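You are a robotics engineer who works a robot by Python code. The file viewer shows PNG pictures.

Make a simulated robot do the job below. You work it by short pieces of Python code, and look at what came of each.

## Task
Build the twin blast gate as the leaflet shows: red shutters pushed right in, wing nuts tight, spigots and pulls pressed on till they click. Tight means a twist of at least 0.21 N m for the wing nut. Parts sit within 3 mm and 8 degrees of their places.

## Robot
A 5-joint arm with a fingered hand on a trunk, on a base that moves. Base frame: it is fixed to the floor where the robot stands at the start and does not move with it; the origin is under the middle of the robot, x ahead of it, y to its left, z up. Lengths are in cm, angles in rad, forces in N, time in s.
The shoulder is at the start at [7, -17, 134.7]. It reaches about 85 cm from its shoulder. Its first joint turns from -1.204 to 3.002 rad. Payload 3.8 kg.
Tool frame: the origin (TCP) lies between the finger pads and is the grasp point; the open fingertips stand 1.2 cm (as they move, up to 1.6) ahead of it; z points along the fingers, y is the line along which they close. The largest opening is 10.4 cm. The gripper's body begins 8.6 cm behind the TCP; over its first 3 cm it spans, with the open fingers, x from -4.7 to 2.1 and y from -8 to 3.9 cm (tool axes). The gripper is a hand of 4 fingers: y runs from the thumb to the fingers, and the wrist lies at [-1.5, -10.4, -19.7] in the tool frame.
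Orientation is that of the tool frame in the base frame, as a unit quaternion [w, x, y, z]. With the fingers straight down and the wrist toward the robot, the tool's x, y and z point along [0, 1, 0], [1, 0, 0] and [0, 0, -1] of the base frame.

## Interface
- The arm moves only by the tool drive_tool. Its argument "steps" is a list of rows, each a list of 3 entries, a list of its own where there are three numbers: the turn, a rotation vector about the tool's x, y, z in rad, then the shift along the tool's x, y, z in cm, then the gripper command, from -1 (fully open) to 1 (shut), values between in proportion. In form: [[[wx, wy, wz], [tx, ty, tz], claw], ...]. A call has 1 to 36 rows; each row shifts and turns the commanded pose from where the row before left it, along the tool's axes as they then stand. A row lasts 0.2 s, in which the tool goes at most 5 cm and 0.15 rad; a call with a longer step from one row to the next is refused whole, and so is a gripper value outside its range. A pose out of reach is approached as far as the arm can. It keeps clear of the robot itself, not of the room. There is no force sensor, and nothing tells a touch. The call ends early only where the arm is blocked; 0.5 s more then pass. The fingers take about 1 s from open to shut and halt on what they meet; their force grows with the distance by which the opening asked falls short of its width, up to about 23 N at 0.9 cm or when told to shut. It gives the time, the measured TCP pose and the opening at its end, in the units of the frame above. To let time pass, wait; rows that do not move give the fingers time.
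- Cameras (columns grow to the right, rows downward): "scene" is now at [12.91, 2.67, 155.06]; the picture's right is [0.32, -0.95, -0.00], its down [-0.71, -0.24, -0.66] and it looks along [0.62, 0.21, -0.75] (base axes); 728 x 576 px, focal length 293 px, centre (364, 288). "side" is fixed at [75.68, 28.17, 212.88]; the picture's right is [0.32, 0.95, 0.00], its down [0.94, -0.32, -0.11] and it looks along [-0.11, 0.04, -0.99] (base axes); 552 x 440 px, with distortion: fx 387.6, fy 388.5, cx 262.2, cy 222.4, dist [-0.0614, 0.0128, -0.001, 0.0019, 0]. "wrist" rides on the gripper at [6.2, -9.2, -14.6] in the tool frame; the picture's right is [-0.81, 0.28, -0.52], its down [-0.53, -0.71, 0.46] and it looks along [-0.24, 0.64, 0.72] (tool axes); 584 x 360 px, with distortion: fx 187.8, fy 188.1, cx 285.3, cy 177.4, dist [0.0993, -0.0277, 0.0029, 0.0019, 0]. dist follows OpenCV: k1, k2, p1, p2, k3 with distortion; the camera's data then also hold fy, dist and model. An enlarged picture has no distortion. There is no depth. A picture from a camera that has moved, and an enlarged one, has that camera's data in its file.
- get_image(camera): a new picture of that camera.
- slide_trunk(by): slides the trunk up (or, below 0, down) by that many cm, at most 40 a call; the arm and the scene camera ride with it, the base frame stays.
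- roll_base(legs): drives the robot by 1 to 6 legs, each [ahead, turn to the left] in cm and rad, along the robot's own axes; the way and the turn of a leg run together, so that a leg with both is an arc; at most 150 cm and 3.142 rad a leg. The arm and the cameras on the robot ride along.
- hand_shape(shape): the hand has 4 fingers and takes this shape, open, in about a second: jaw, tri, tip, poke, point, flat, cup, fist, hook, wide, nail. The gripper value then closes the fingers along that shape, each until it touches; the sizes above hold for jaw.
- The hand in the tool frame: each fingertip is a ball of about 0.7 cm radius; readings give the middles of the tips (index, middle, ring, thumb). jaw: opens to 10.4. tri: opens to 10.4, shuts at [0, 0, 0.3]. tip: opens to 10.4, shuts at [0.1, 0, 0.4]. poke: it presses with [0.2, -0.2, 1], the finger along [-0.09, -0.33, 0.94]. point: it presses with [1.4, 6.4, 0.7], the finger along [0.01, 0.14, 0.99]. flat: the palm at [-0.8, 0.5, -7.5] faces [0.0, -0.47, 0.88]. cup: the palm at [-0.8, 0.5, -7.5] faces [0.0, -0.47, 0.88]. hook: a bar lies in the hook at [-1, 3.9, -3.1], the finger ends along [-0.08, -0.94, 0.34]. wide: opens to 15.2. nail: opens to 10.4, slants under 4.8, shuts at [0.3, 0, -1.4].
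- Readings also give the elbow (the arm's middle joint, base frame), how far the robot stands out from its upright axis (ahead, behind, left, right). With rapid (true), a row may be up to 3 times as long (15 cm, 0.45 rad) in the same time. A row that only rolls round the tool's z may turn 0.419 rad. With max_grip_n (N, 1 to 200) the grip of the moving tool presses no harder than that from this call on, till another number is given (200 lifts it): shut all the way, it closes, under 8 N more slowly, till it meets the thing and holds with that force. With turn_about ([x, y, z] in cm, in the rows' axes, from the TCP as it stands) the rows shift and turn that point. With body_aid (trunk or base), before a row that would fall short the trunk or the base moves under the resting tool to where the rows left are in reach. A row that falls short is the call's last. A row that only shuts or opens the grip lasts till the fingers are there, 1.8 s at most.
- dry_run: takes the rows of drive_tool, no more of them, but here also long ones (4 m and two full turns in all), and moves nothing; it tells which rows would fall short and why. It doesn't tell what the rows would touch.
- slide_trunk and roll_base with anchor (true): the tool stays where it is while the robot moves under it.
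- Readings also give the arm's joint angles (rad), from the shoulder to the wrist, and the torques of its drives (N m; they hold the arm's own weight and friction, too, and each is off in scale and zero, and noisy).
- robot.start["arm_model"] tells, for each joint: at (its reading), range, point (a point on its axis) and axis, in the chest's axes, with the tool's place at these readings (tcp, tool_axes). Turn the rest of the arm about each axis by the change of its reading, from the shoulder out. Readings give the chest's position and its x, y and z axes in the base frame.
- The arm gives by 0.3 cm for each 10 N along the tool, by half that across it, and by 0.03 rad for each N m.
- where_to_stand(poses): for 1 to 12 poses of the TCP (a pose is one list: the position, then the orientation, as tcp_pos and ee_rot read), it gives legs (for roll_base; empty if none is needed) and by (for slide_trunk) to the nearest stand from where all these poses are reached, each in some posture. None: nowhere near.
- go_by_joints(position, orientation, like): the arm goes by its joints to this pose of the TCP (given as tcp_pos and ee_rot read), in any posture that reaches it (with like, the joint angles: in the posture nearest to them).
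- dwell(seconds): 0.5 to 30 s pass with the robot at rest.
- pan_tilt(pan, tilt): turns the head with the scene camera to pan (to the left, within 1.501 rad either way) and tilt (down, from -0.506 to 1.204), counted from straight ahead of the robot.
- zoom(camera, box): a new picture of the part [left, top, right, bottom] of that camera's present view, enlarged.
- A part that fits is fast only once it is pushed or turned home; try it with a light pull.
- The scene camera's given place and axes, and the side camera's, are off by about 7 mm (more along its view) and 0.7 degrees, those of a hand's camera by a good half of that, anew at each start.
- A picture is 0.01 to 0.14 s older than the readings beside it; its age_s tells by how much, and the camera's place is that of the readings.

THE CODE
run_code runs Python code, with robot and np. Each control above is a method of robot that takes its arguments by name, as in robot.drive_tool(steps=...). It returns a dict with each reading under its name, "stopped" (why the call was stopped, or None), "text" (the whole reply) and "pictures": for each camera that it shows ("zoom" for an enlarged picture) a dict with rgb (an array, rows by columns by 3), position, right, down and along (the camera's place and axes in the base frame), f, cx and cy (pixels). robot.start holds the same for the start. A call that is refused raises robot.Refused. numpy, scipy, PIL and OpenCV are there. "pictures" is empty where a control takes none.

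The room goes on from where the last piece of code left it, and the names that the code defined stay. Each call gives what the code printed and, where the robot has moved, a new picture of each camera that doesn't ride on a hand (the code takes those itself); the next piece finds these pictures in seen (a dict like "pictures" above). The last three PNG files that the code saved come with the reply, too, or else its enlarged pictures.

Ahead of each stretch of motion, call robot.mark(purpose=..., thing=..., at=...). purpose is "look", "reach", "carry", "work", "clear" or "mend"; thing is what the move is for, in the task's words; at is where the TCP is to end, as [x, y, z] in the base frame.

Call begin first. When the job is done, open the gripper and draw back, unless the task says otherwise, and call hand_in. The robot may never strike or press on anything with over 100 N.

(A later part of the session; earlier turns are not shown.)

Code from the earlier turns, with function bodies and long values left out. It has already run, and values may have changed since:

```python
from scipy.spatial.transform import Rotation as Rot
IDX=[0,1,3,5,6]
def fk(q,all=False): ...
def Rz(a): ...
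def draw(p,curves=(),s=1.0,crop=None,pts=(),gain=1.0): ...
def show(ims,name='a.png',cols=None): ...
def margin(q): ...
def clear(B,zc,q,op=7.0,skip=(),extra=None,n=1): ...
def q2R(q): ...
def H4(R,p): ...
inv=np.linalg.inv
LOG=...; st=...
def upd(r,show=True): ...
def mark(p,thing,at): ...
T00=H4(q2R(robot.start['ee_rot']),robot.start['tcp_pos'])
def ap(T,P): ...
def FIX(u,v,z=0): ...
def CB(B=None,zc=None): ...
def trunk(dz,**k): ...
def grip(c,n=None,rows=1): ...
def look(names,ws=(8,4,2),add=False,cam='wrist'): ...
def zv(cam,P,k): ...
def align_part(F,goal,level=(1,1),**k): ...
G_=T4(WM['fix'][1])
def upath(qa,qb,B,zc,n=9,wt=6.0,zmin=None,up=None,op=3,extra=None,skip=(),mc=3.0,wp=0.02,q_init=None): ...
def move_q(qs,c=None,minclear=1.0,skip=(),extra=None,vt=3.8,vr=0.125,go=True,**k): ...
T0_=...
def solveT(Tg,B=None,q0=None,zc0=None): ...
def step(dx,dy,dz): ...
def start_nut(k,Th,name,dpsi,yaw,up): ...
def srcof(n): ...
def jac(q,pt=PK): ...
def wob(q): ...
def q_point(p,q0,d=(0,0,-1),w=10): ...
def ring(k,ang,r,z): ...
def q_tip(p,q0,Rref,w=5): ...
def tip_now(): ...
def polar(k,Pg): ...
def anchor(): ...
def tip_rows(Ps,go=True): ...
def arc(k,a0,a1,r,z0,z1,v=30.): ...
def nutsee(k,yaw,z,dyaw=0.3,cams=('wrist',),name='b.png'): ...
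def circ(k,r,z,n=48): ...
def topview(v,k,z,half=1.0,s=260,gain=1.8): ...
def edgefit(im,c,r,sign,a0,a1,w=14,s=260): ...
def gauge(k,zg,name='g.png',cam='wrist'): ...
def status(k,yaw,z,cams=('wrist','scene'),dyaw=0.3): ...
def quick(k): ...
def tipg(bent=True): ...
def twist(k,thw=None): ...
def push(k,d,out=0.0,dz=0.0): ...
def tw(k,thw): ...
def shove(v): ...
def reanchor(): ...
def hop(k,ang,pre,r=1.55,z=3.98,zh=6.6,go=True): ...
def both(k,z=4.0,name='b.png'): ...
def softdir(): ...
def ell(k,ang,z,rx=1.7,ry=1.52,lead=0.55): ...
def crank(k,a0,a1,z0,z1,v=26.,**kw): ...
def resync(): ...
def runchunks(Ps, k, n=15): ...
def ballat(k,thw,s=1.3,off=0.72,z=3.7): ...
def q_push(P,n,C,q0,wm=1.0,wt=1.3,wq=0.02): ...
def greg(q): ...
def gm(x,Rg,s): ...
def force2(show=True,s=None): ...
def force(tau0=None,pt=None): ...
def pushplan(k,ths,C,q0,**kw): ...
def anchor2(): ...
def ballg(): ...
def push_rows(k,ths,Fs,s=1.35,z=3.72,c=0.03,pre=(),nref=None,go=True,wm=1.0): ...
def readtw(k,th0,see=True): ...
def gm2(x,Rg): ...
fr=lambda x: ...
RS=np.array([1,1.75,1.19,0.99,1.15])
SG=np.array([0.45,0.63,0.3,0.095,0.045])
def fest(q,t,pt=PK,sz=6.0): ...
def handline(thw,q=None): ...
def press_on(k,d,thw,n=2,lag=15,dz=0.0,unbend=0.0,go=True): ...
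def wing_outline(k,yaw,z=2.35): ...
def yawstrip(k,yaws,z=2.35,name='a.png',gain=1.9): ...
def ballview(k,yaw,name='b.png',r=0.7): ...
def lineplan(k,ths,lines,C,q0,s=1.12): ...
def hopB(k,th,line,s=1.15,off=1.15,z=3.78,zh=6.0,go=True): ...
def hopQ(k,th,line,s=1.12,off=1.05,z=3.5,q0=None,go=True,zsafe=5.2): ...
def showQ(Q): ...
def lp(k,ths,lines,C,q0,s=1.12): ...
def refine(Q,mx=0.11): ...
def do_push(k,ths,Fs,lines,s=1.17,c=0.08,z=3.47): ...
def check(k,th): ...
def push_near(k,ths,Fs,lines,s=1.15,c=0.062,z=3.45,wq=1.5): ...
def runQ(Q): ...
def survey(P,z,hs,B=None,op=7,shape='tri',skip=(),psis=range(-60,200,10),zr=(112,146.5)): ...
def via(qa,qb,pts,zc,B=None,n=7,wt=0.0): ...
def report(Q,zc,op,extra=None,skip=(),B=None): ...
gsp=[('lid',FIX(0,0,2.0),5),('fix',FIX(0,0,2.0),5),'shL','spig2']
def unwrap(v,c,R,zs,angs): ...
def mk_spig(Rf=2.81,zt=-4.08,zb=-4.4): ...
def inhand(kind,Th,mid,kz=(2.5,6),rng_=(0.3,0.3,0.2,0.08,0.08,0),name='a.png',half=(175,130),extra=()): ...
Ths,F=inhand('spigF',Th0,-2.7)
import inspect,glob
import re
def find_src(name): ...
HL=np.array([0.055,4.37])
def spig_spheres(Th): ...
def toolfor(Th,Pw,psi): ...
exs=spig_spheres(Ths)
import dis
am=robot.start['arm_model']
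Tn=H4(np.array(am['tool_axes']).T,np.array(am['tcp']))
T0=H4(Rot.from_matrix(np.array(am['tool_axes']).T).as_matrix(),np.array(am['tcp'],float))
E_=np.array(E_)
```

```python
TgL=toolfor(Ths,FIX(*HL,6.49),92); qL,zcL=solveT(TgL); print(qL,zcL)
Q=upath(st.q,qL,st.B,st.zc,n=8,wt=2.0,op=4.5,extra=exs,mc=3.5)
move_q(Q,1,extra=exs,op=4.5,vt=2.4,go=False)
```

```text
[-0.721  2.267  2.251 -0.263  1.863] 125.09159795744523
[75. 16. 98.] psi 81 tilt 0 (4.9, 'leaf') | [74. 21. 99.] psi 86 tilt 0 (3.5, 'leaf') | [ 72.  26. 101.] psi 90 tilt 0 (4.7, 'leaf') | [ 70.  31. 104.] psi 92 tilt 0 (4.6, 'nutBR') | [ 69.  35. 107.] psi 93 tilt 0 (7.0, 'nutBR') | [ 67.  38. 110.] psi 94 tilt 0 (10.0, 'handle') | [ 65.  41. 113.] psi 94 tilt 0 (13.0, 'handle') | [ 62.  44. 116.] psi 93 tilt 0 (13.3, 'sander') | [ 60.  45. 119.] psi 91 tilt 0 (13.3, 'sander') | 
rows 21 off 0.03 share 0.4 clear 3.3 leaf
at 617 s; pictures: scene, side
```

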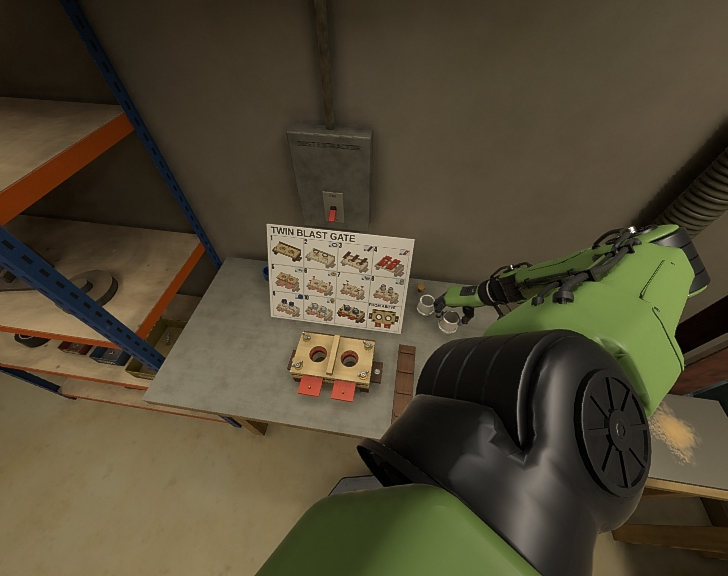

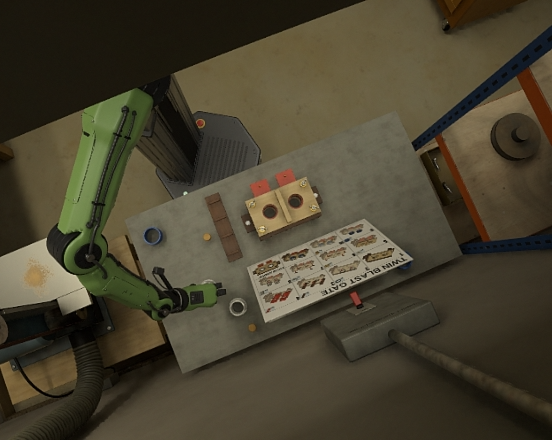

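```python
mark('carry','white spigot into the left hole of the lid',TgL[:3,3])
move_q(Q,1,extra=exs,op=4.5,vt=2.4)
print(st.q-qL)
trunk(zcL+2.2-st.zc)
refL=[('lid',FIX(0,4.35,2.1),2.2),('lid',FIX(-4,0,2.1),3),('shL',FIX(-8,4.45,0.8),3)]
look(refL)
Ths,F=inhand('spigF',Ths,-2.7)
```

```text
rows 21 off 0.03 share 0.4 clear 3.3 leaf
t621.2 tcp[ 59.7   45.54 119.05] psi92.06 tilt[ 0.   -0.11] w3.87 B[17.45 19.62] h60.92 zc147.56 q[-0.719  2.274  2.246 -0.255  1.868] tau[ 8.8   8.36 -1.07 -0.12  0.06]
[ 0.002  0.007 -0.005  0.008  0.005]
t624.0 tcp[59.69 45.58 98.78] psi92.18 tilt[0.11 0.  ] w3.86 B[17.42 19.57] h60.92 zc127.26 q[-0.719  2.272  2.246 -0.253  1.866] tau[ 7.88  7.81 -0.87 -0.21  0.03]
cam wrist [-0.051 -0.047  0.004  0.001 -0.001  0.   ] 330 / 367 med 0.13
seen tcp [59.694 45.594 98.91 ] psi 92.16 tilt [ 0.21 -0.02]
scores [161, 161, 161, 161]
[ 0.001 -0.    -0.001  0.001  0.     0.   ] wrist:161/248 med0.31 scene:40/248 med0.97
in tool [-0.03 -0.04 -0.68] axis in tool [-0.4  0.9] tilt (gate) [0.6 0.9] tips [[0.83, 2.54, 0.42], [-0.9, 2.59, 0.36], [0.17, -2.92, 0.3]]
at 624 s; pictures: scene, side, a.png
```

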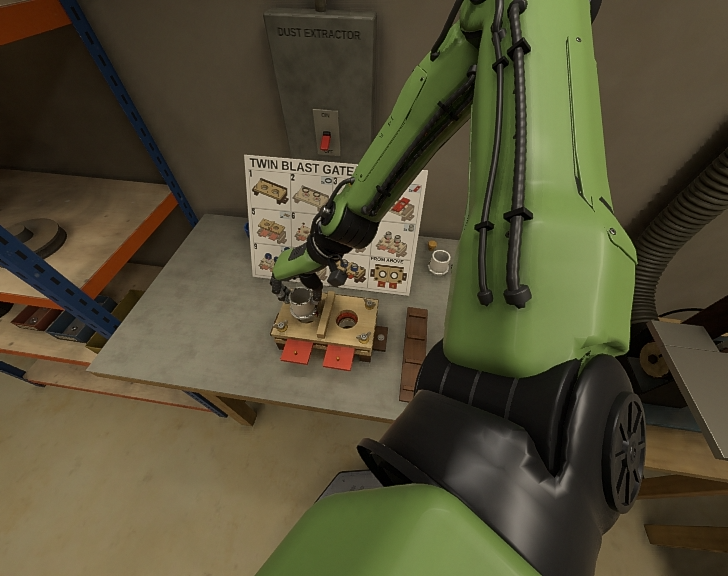

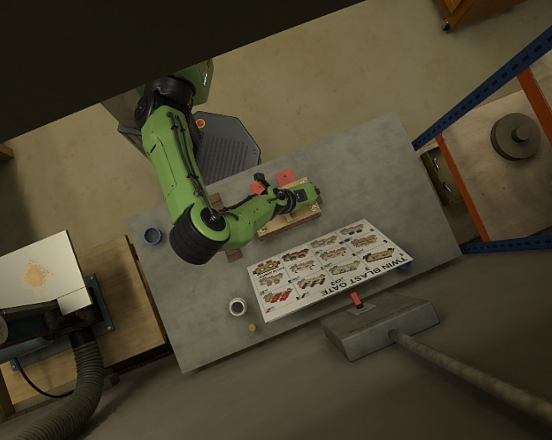

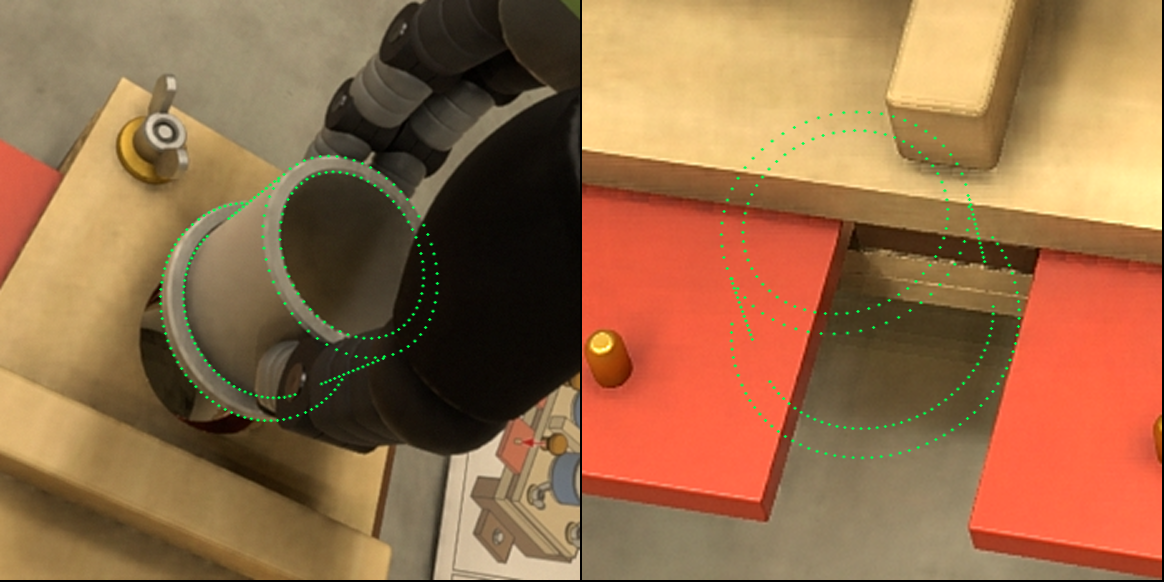

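```python
print(gsp)
look(gsp,cam='scene')
Ths,F=inhand('spigF',Ths,-2.7)
print(F.round(3)); print('bottom',ap(F,[0,0,-5.4]))
```

```text
[('lid', array([59.999, 40.735, 92.903]), 5), ('fix', array([59.999, 40.735, 92.903]), 5), 'shL', 'spig2']
cam scene [ 0.009 -0.026  0.    -0.    -0.     0.   ] 533 / 605 med 0.18
scores [317, 316, 316, 316]
[ 0.001  0.    -0.002  0.001  0.    -0.   ] wrist:164/248 med0.36 scene:209/248 med0.26
in tool [-0.04 -0.03 -0.67] axis in tool [-0.3  0.7] tilt (gate) [0.5 0.7] tips [[0.83, 2.54, 0.42], [-0.9, 2.59, 0.36], [0.17, -2.92, 0.3]]
[[ 0.976 -0.216  0.009  0.05 ]
 [ 0.216  0.976  0.012  4.836]
 [-0.011 -0.009  1.     8.673]
 [ 0.     0.     0.     1.   ]]
bottom [0.001 4.773 3.274]
at 624 s; pictures: a.png
```

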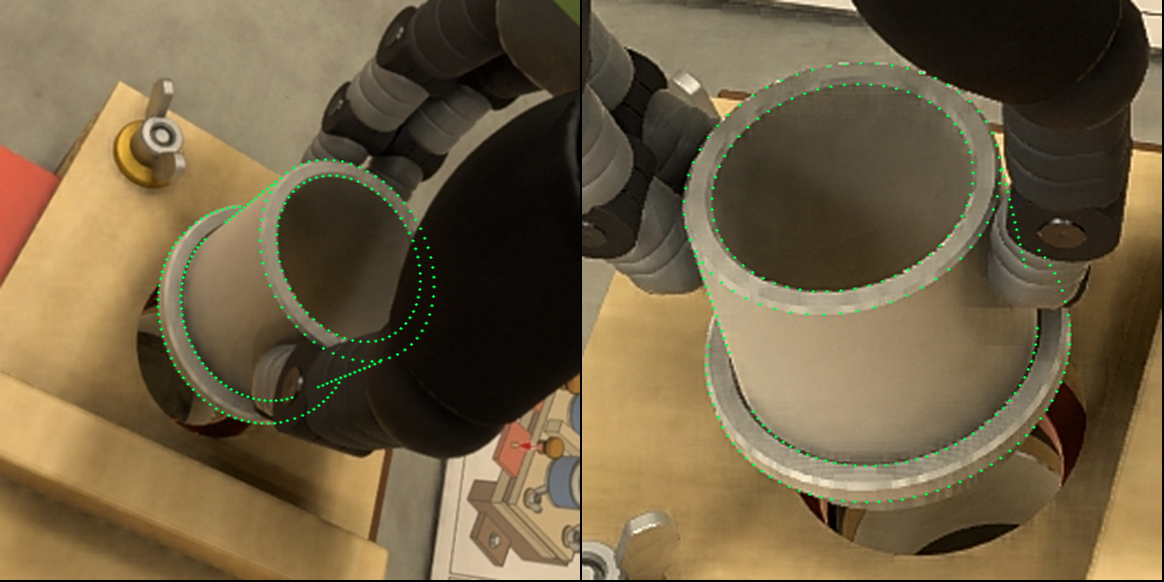

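```python
def sq(F):
    """part pose without its yaw"""
    z=F[:3,2]; x=np.array([1,0,0.])-z*z[0]; x/=np.linalg.norm(x); return H4(np.c_[x,np.cross(z,x),z],F[:3,3])
align_part(sq(F),(*HL,2.09+5.4+0.3),level=(1,1))
look(refL); look(gsp,cam='scene')
Ths,F=inhand('spigF',Ths,-2.7)
print('top',F[:3,3],'bottom',ap(F,[0,0,-5.4])); f0=force(pt=np.zeros(3))
```

```text
dq [-0.008 -0.038  0.011 -0.026 -0.042] trunk -0.36 err (np.float64(0.0), array([-0.,  0., -0.]))
t625.1 tcp[59.81 45.11 98.22] psi92.18 tilt[-0.35  0.57] w3.91 B[17.38 19.58] h60.92 zc127.16 q[-0.726  2.234  2.255 -0.276  1.826] tau[ 7.74  8.14 -0.71 -0.08  0.04]
t625.6 tcp[59.79 45.01 97.74] psi92.18 tilt[-0.24  0.45] w3.91 B[17.4  19.68] h60.92 zc126.95 q[-0.728  2.234  2.255 -0.276  1.826] tau[ 8.58  8.58 -0.34 -0.13  0.04]
cam wrist [-0.033 -0.032 -0.069  0.    -0.001  0.001] 308 / 367 med 0.14
seen tcp [59.784 45.089 97.988] psi 92.16 tilt [-0.22  0.59]
cam scene [ 0.011 -0.056 -0.091  0.    -0.    -0.   ] 525 / 627 med 0.18
scores [305, 305, 305, 304]
[ 0.001  0.    -0.002  0.     0.     0.   ] wrist:156/248 med0.46 scene:209/248 med0.33
in tool [-0.09 -0.08 -0.73] axis in tool [-0.2  0.4] tilt (gate) [-0.1 -0.2] tips [[0.77, 2.56, 0.37], [-0.92, 2.57, 0.35], [-0.04, -2.88, 0.29]]
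top [0.151 4.269 7.818] bottom [0.157 4.287 2.418]
   push: gate [ 0.4 -2.   2.4] tool [-0.5 -2.  -2.4] resid [ 0.2 -0.4 -0.   0.1 -0.1] sd [2.  1.8 2.2]
at 626 s; pictures: scene, side, a.png
```

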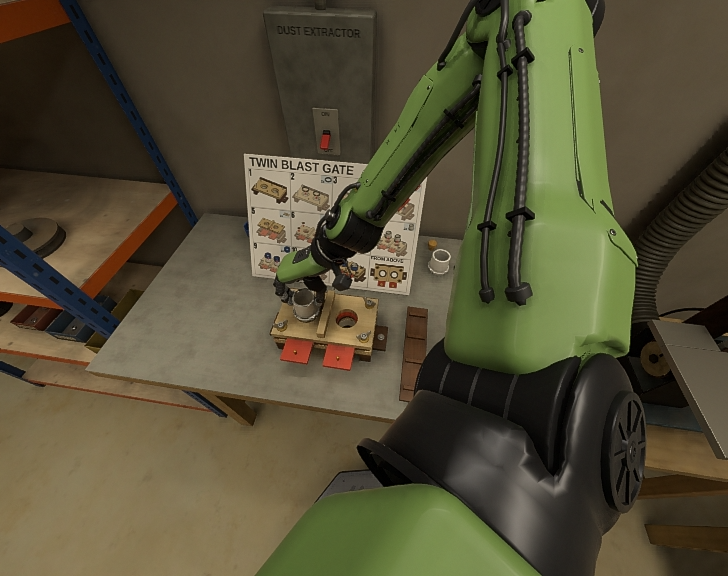

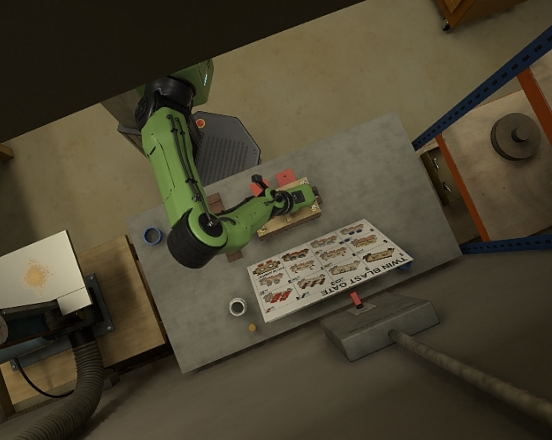

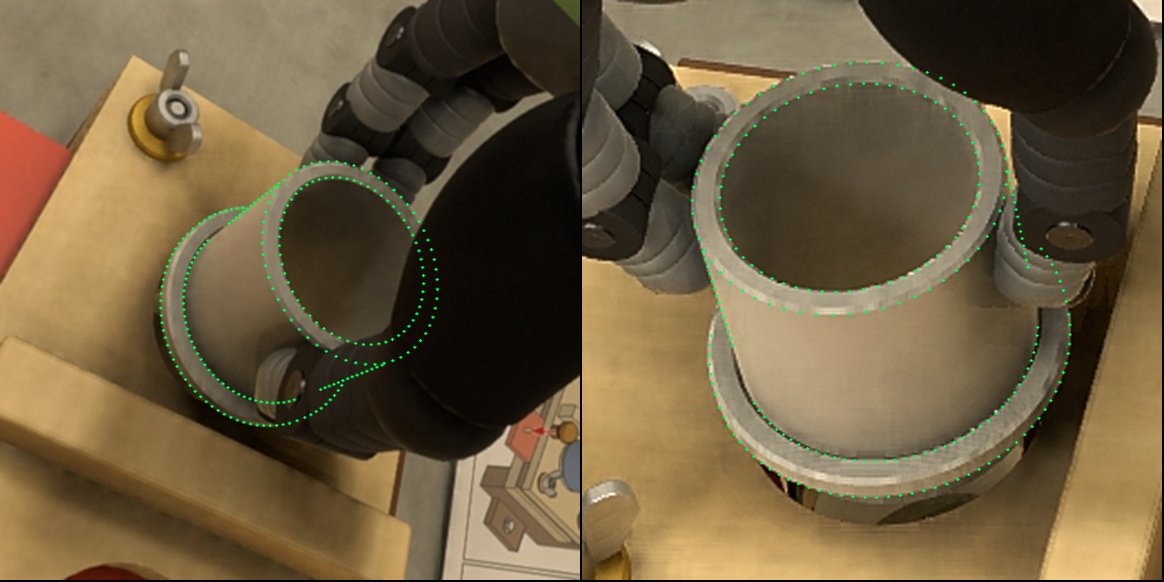

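```python
def chk(kind='spigF',mid=-2.7,refs=None,hb=5.4):
    global Ths,F
    look(refL if refs is None else refs); look(gsp,cam='scene')
    Ths,F=inhand(kind,Ths,mid)
    print('top',F[:3,3],'bottom',ap(F,[0,0,-hb])); force(pt=np.zeros(3))
step(-0.085,0.07,-0.7)
chk()
```

```text
dq [ 0.003  0.005  0.003 -0.001  0.005] trunk -0.83 err (np.float64(0.0), array([0., 0., 0.]))
t626.4 tcp[59.66 45.13 97.97] psi92.18 tilt[-0.35  0.57] w3.91 B[17.41 19.5 ] h60.92 zc126.77 q[-0.724  2.239  2.26  -0.279  1.831] tau[ 8.14  8.02 -0.4  -0.18  0.06]
t627.2 tcp[59.66 45.01 97.21] psi92.18 tilt[-0.24  0.45] w3.91 B[17.41 19.64] h60.92 zc126.07 q[-0.726  2.238  2.258 -0.278  1.829] tau[ 8.08  8.05 -0.44 -0.17  0.  ]
cam wrist [-0.048 -0.181  0.106  0.001 -0.001  0.001] 292 / 353 med 0.13
seen tcp [59.683 45.133 97.221] psi 92.16 tilt [-0.2   0.58]
cam scene [ 0.02  -0.051  0.004 -0.    -0.     0.   ] 523 / 611 med 0.2
scores [322, 321, 321, 321]
[ 0.  0. -0. -0. -0. -0.] wrist:154/248 med0.32 scene:205/248 med0.24
in tool [-0.09 -0.07 -0.69] axis in tool [-0.1  0.4] tilt (gate) [-0.1 -0.2] tips [[0.77, 2.56, 0.37], [-0.92, 2.57, 0.35], [-0.04, -2.88, 0.29]]
top [0.059 4.332 7.008] bottom [0.071 4.348 1.608]
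   push: gate [ 0.9 -3.1  1.4] tool [-1.  -3.  -1.5] resid [ 0.2 -0.9 -0.   0.   0.1] sd [2.  1.8 2.2]
at 627 s; pictures: scene, side, a.png
```

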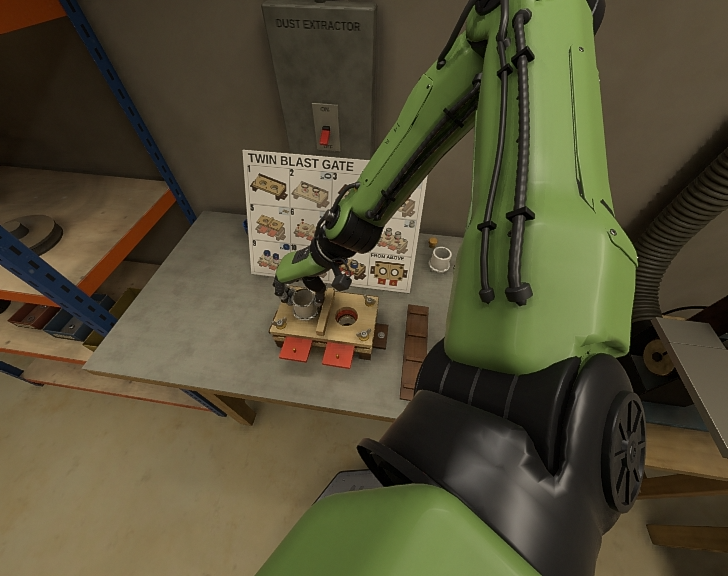

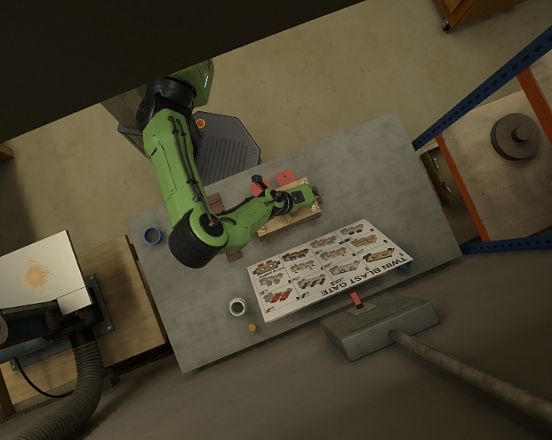

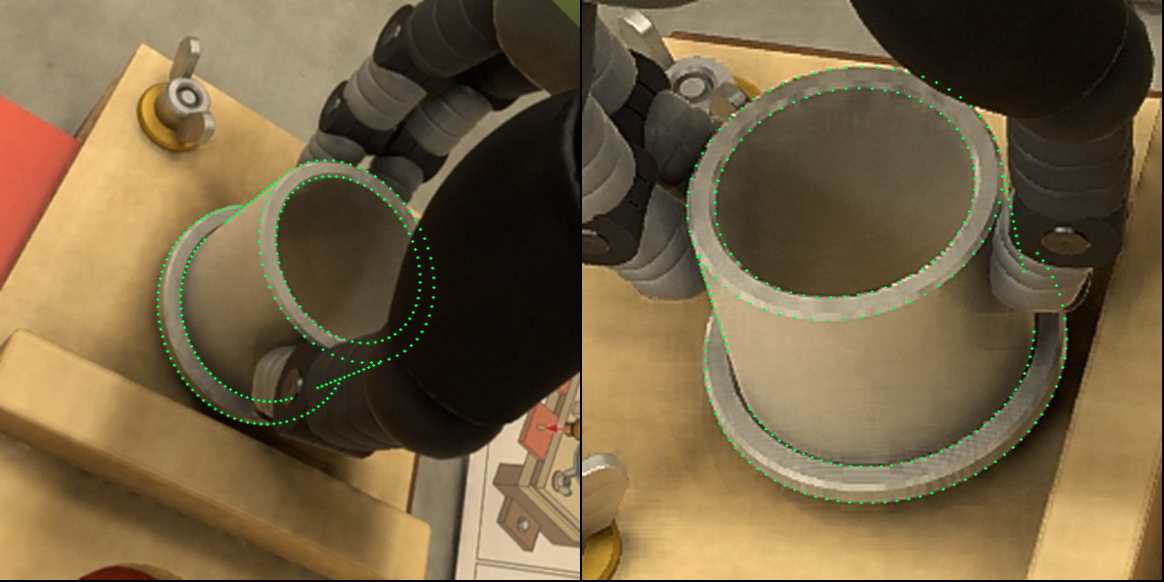

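```python
mark('work','press the white spigot into the left hole till it clicks',st.T[:3,3]-[0,0,0.7])
grip(1,20,rows=1)
tau_a=st.tau.copy()
trunk(-0.7)
chk()
def fz(t0,pt=np.zeros(3)):
    """push on the world from the change of the torques"""
    A=jac(st.q,pt)[:3].T/100*RS[:,None]; Fq=np.linalg.lstsq(A/SG[:,None],(st.tau-t0)/SG,rcond=None)[0]; Fg=G_[:3,:3].T@Rz(st.h)@Fq; print('   change of push (gate)',Fg.round(1)); return Fg
fz(tau_a)
```

```text
t627.9 tcp[59.65 44.99 97.2 ] psi92.18 tilt[-0.35  0.45] w3.7 B[17.39 19.63] h60.92 zc126.08 q[-0.726  2.238  2.258 -0.278  1.829] tau[ 8.24  7.88 -0.29 -0.16  0.1 ]
tips [[0.83, 2.52, 0.39], [-0.92, 2.57, 0.35], [-2.49, -0.35, -6.53], [0.07, -2.86, 0.26]]
t628.6 tcp[59.63 45.16 96.56] psi92.18 tilt[-0.35  0.57] w3.57 B[17.35 19.45] h60.91 zc125.37 q[-0.723  2.246  2.258 -0.276  1.838] tau[ 6.06  7.85 -0.28 -0.14  0.04]
cam wrist [-0.084 -0.061 -0.005  0.001 -0.     0.002] 277 / 328 med 0.14
seen tcp [59.631 45.195 96.722] psi 92.11 tilt [-0.34  0.64]
cam scene [ 0.028 -0.02  -0.028 -0.    -0.    -0.   ] 524 / 606 med 0.19
scores [272, 272, 272, 272]
[-0.    -0.001  0.001 -0.    -0.    -0.   ] wrist:127/248 med0.36 scene:198/248 med0.29
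in tool [-0.12 -0.09 -0.73] axis in tool [-0.2  0.6] tilt (gate) [-0.1 -0. ] tips [[0.87, 2.43, 0.41], [-0.9, 2.53, 0.46], [-0.13, -2.92, 0.31]]
top [0.032 4.371 6.55 ] bottom [0.045 4.373 1.15 ]
   push: gate [ 0.   1.3 -6.2] tool [0.1 1.2 6.2] resid [-0.3 -0.6  0.4 -0.6  0.4] sd [1.9 1.8 2.2]
   change of push (gate) [ 0.1  1.1 -6.7]
at 629 s; pictures: scene, side, a.png
```

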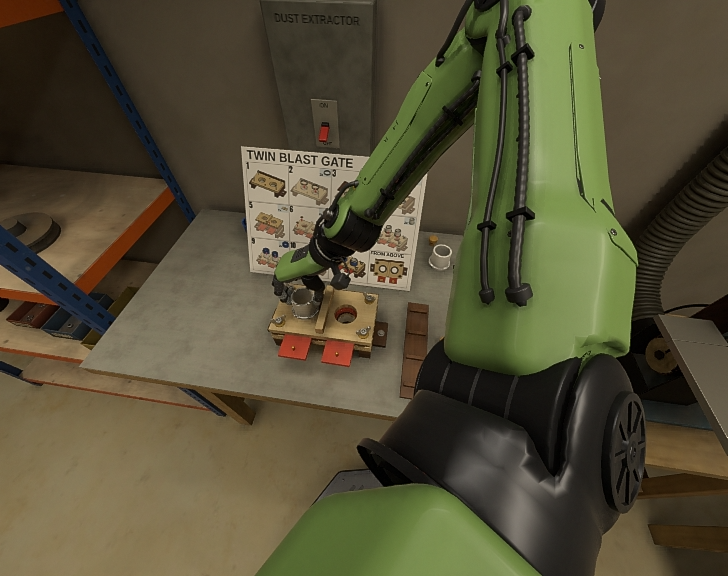

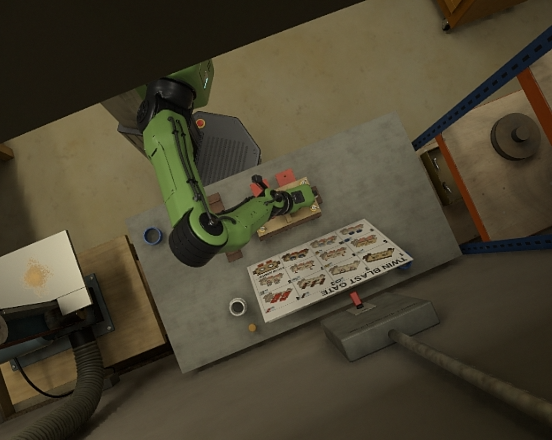

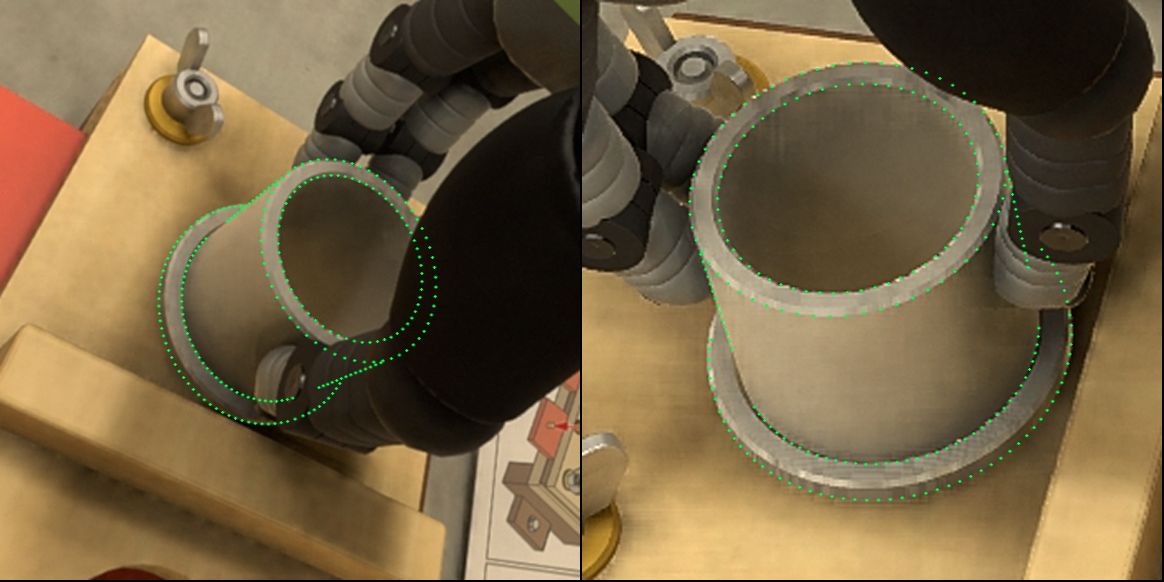

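```python
trunk(-0.45)
chk(); fz(tau_a)
```

```text
t629.3 tcp[59.69 45.22 96.65] psi91.95 tilt[-0.82  0.79] w3.65 B[17.18 19.34] h60.91 zc125.01 q[-0.717  2.255  2.26  -0.283  1.845] tau[2.97 7.74 0.77 0.2  0.05]
cam wrist [-0.025 -0.029 -0.126 -0.    -0.     0.001] 282 / 326 med 0.13
seen tcp [59.614 45.248 96.592] psi 92.02 tilt [-0.66  0.78]
cam scene [ 0.014 -0.042 -0.063  0.    -0.     0.   ] 513 / 604 med 0.2
scores [271, 271, 271, 270]
[-0.    -0.001  0.001  0.     0.     0.   ] wrist:132/248 med0.37 scene:191/248 med0.29
in tool [-0.14 -0.14 -0.86] axis in tool [-0.5  0.8] tilt (gate) [-0.2 -0. ] tips [[0.87, 2.43, 0.41], [-0.84, 2.53, 0.3], [-0.13, -2.92, 0.31]]
top [0.034 4.373 6.546] bottom [0.049 4.373 1.146]
   push: gate [ -1.4   2.3 -14.1] tool [ 1.7  2.2 14.1] resid [-0.9  0.3  0.9 -1.3  0.7] sd [1.9 1.8 2.2]
   change of push (gate) [ -1.4   3.5 -15.8]
at 629 s; pictures: scene, side, a.png
```

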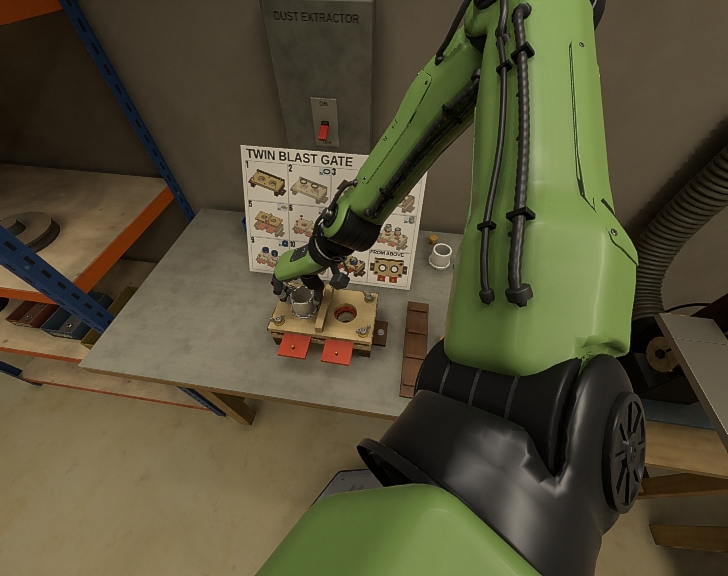

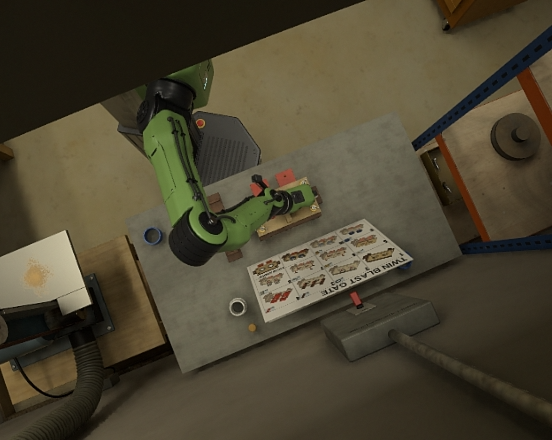

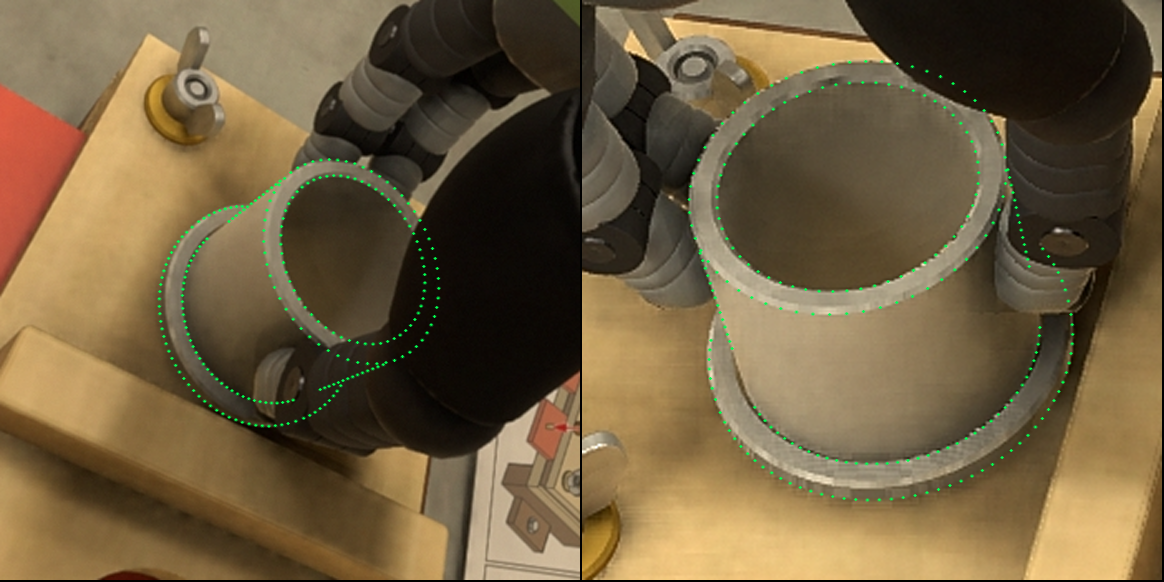

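```python
trunk(-0.4)
chk(); fz(tau_a)
```

```text
t629.8 tcp[59.57 45.3  96.23] psi91.95 tilt[-0.93  0.79] w3.71 B[17.19 19.35] h60.91 zc124.69 q[-0.716  2.262  2.26  -0.283  1.85 ] tau[1.04 7.24 0.84 0.53 0.  ]
cam wrist [-0.007 -0.007  0.025 -0.    -0.001  0.002] 284 / 334 med 0.16
seen tcp [59.582 45.319 96.479] psi 91.93 tilt [-0.86  0.73]
cam scene [ 0.005 -0.061 -0.025  0.    -0.     0.   ] 516 / 601 med 0.18
scores [264, 264, 263, 263]
[ 0.     0.001 -0.001  0.     0.     0.   ] wrist:130/248 med0.38 scene:190/248 med0.30
in tool [-0.18 -0.21 -0.97] axis in tool [-0.7  0.7] tilt (gate) [-0.2 -0. ] tips [[0.98, 2.21, 0.35], [-0.91, 2.41, 0.29], [-0.13, -2.99, 0.25]]
top [0.034 4.375 6.545] bottom [0.05  4.377 1.145]
   push: gate [ -1.7   1.6 -18.8] tool [ 2.   1.4 18.8] resid [-1.   0.4 -0.4  0.   0.6] sd [1.9 1.8 2.1]
   change of push (gate) [ -1.8   3.5 -21.1]
at 630 s; pictures: scene, side, a.png
```

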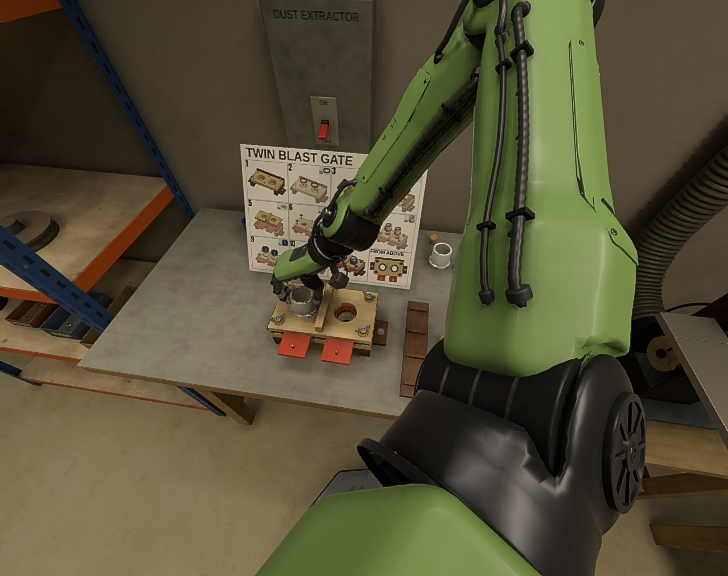

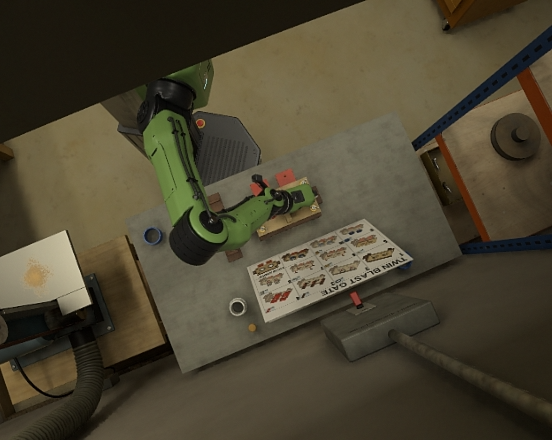

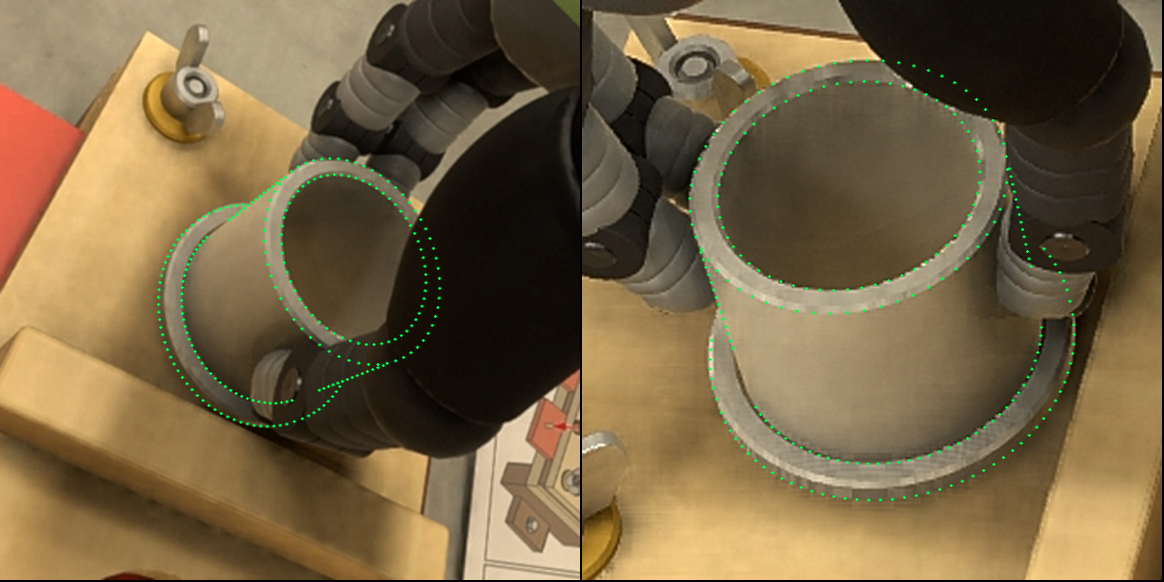

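```python
mark('work','check the white spigot with a light pull',st.T[:3,3]+[0,0,0.5])
trunk(1.1)
chk(); fz(tau_a)
v=zv('scene',FIX(-2.7,4.0,2.2),12); show([draw(v,gain=1.3)],'b.png')
```

```text
t630.7 tcp[59.79 45.19 96.75] psi92.18 tilt[-0.47  0.68] w3.56 B[17.39 19.61] h60.96 zc125.51 q[-0.724  2.238  2.26  -0.281  1.827] tau[ 8.53  8.16 -0.38 -0.23 -0.04]
cam wrist [-0.033 -0.096 -0.023 -0.     0.001  0.002] 282 / 317 med 0.12
seen tcp [59.642 45.217 96.706] psi 92.18 tilt [-0.4   0.71]
cam scene [ 0.006 -0.029 -0.034 -0.    -0.     0.   ] 523 / 606 med 0.19
scores [277, 277, 277, 276]
[-0.    -0.     0.001 -0.    -0.     0.   ] wrist:133/248 med0.31 scene:187/248 med0.31
in tool [-0.11 -0.12 -0.75] axis in tool [-0.3  0.6] tilt (gate) [-0.2 -0.1] tips [[0.86, 2.4, 0.48], [-0.88, 2.48, 0.21], [-0.04, -2.9, 0.3]]
top [0.032 4.366 6.554] bottom [0.046 4.373 1.154]
   push: gate [ 1.5 -5.7  4.1] tool [-1.7 -5.6 -4.2] resid [ 0.3 -0.8  0.2 -0.2 -0. ] sd [2.  1.8 2.2]
   change of push (gate) [ 1.9 -7.6  5.2]
at 631 s; pictures: scene, side, a.png, b.png
```

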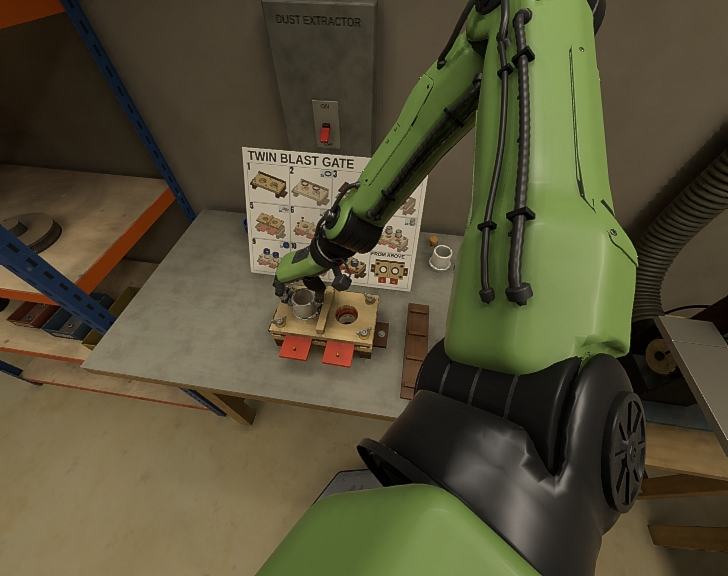

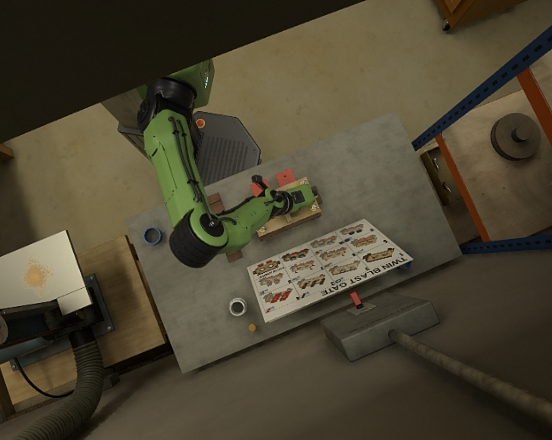

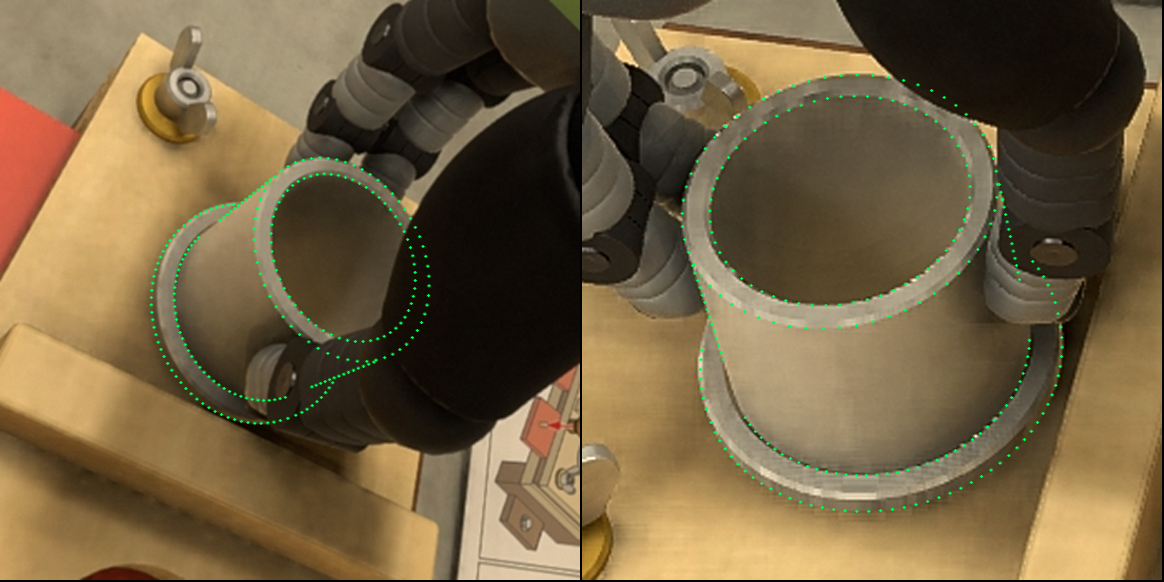

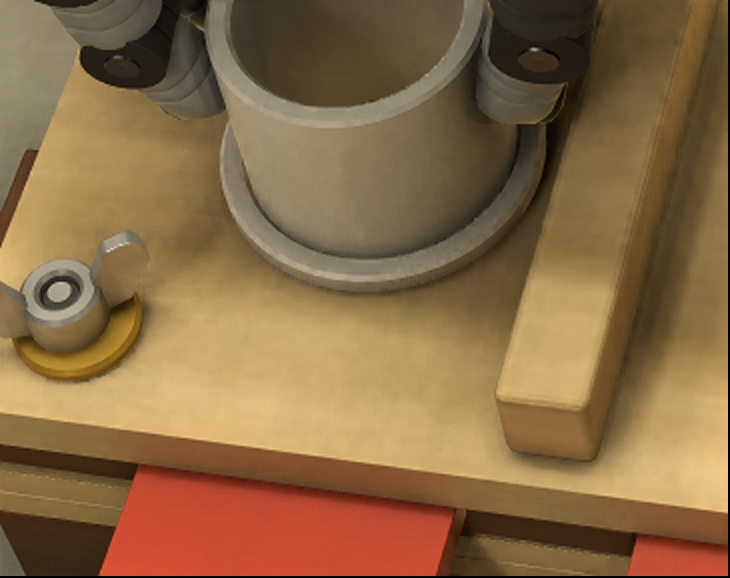

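```python
trunk(0.35)
chk(); fz(tau_a)
```

```text
t631.6 tcp[59.76 44.89 97.13] psi92.07 tilt[-0.47  0.68] w3.59 B[17.39 19.6 ] h60.90 zc126.15 q[-0.726  2.232  2.26  -0.284  1.822] tau[ 8.04  7.97  0.12 -0.16  0.07]
cam wrist [-0.036 -0.056  0.002  0.001  0.     0.001] 303 / 368 med 0.13
seen tcp [59.715 45.066 97.164] psi 92.08 tilt [-0.49  0.75]
cam scene [ 0.076 -0.035 -0.077 -0.    -0.     0.   ] 516 / 623 med 0.16
scores [322, 322, 321, 321]
[ 0.001 -0.001 -0.001  0.001  0.    -0.   ] wrist:152/248 med0.31 scene:203/248 med0.21
in tool [-0.15 -0.05 -0.74] axis in tool [-1.7  0.6] tilt (gate) [ 1.2 -0.2] tips [[0.85, 2.49, 0.44], [-0.91, 2.57, 0.45], [-0.02, -2.82, 0.23]]
top [0.135 4.282 6.997] bottom [0.025 4.298 1.599]
   push: gate [ 0.  -1.3  0.8] tool [-0.1 -1.3 -0.8] resid [ 0.1 -1.3  0.9 -1.   0.4] sd [2.  1.8 2.2]
   change of push (gate) [ 0.2 -2.6  1.3]
at 632 s; pictures: scene, side, a.png
```

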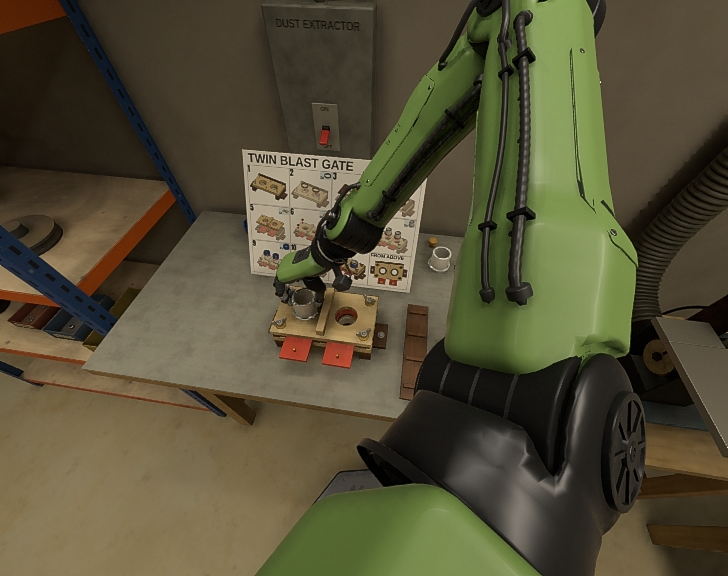

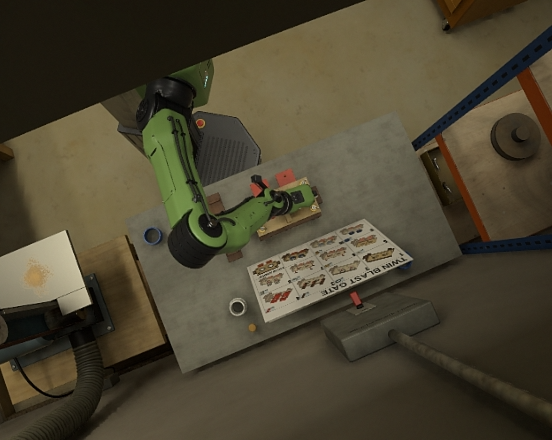

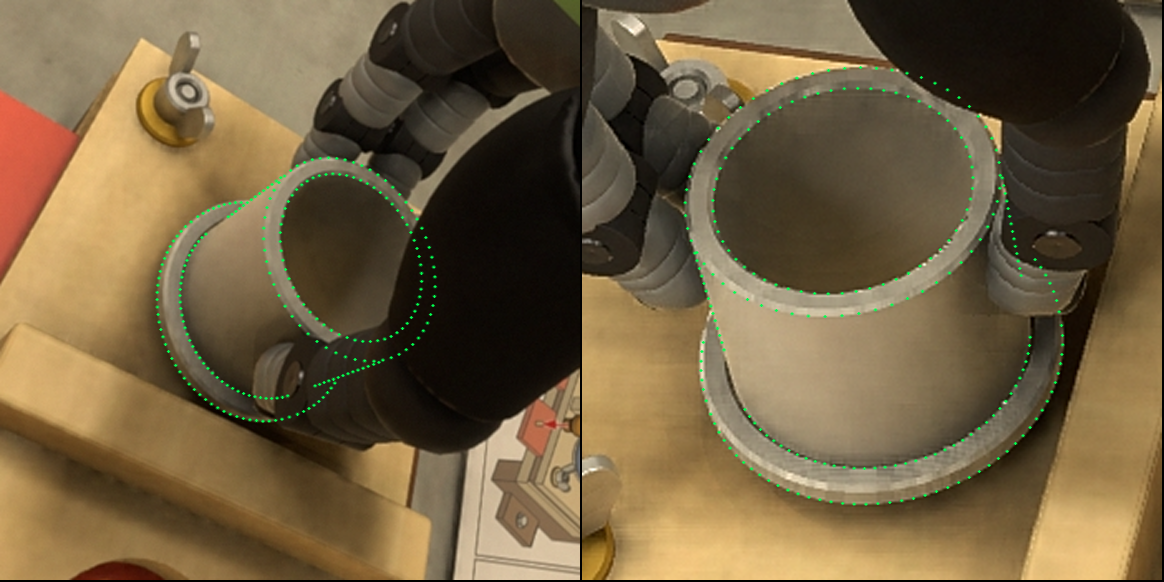

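```python
mark('mend','lift the white spigot clear and press it home again',st.T[:3,3]+[0,0,0.9])
trunk(0.9)
chk(); tau_a=st.tau.copy()
```

```text
t632.5 tcp[59.73 45.01 97.93] psi92.06 tilt[-0.35  0.57] w3.55 B[17.35 19.62] h60.92 zc126.89 q[-0.726  2.238  2.26  -0.284  1.829] tau[ 8.51 10.    0.07 -0.12  0.06]
cam wrist [-0.066 -0.079  0.084  0.001 -0.001  0.002] 305 / 370 med 0.12
seen tcp [59.679 45.116 98.014] psi 92.06 tilt [-0.4   0.59]
cam scene [ 0.007 -0.034 -0.049 -0.    -0.     0.   ] 536 / 634 med 0.18
scores [319, 319, 319, 319]
[ 0. -0. -0.  0.  0.  0.] wrist:160/248 med0.32 scene:204/248 med0.22
in tool [-0.15 -0.05 -0.75] axis in tool [-1.8  0.8] tilt (gate) [1.4 0.2] tips [[0.85, 2.49, 0.44], [-0.91, 2.57, 0.45], [-0.02, -2.82, 0.23]]
top [0.103 4.332 7.861] bottom [-0.031  4.317  2.463]
   push: gate [-0.  -1.7  2.7] tool [-0.  -1.6 -2.7] resid [-0.2  1.8  0.7 -0.5 -0.2] sd [2.  1.8 2.2]
at 633 s; pictures: scene, side, a.png
```

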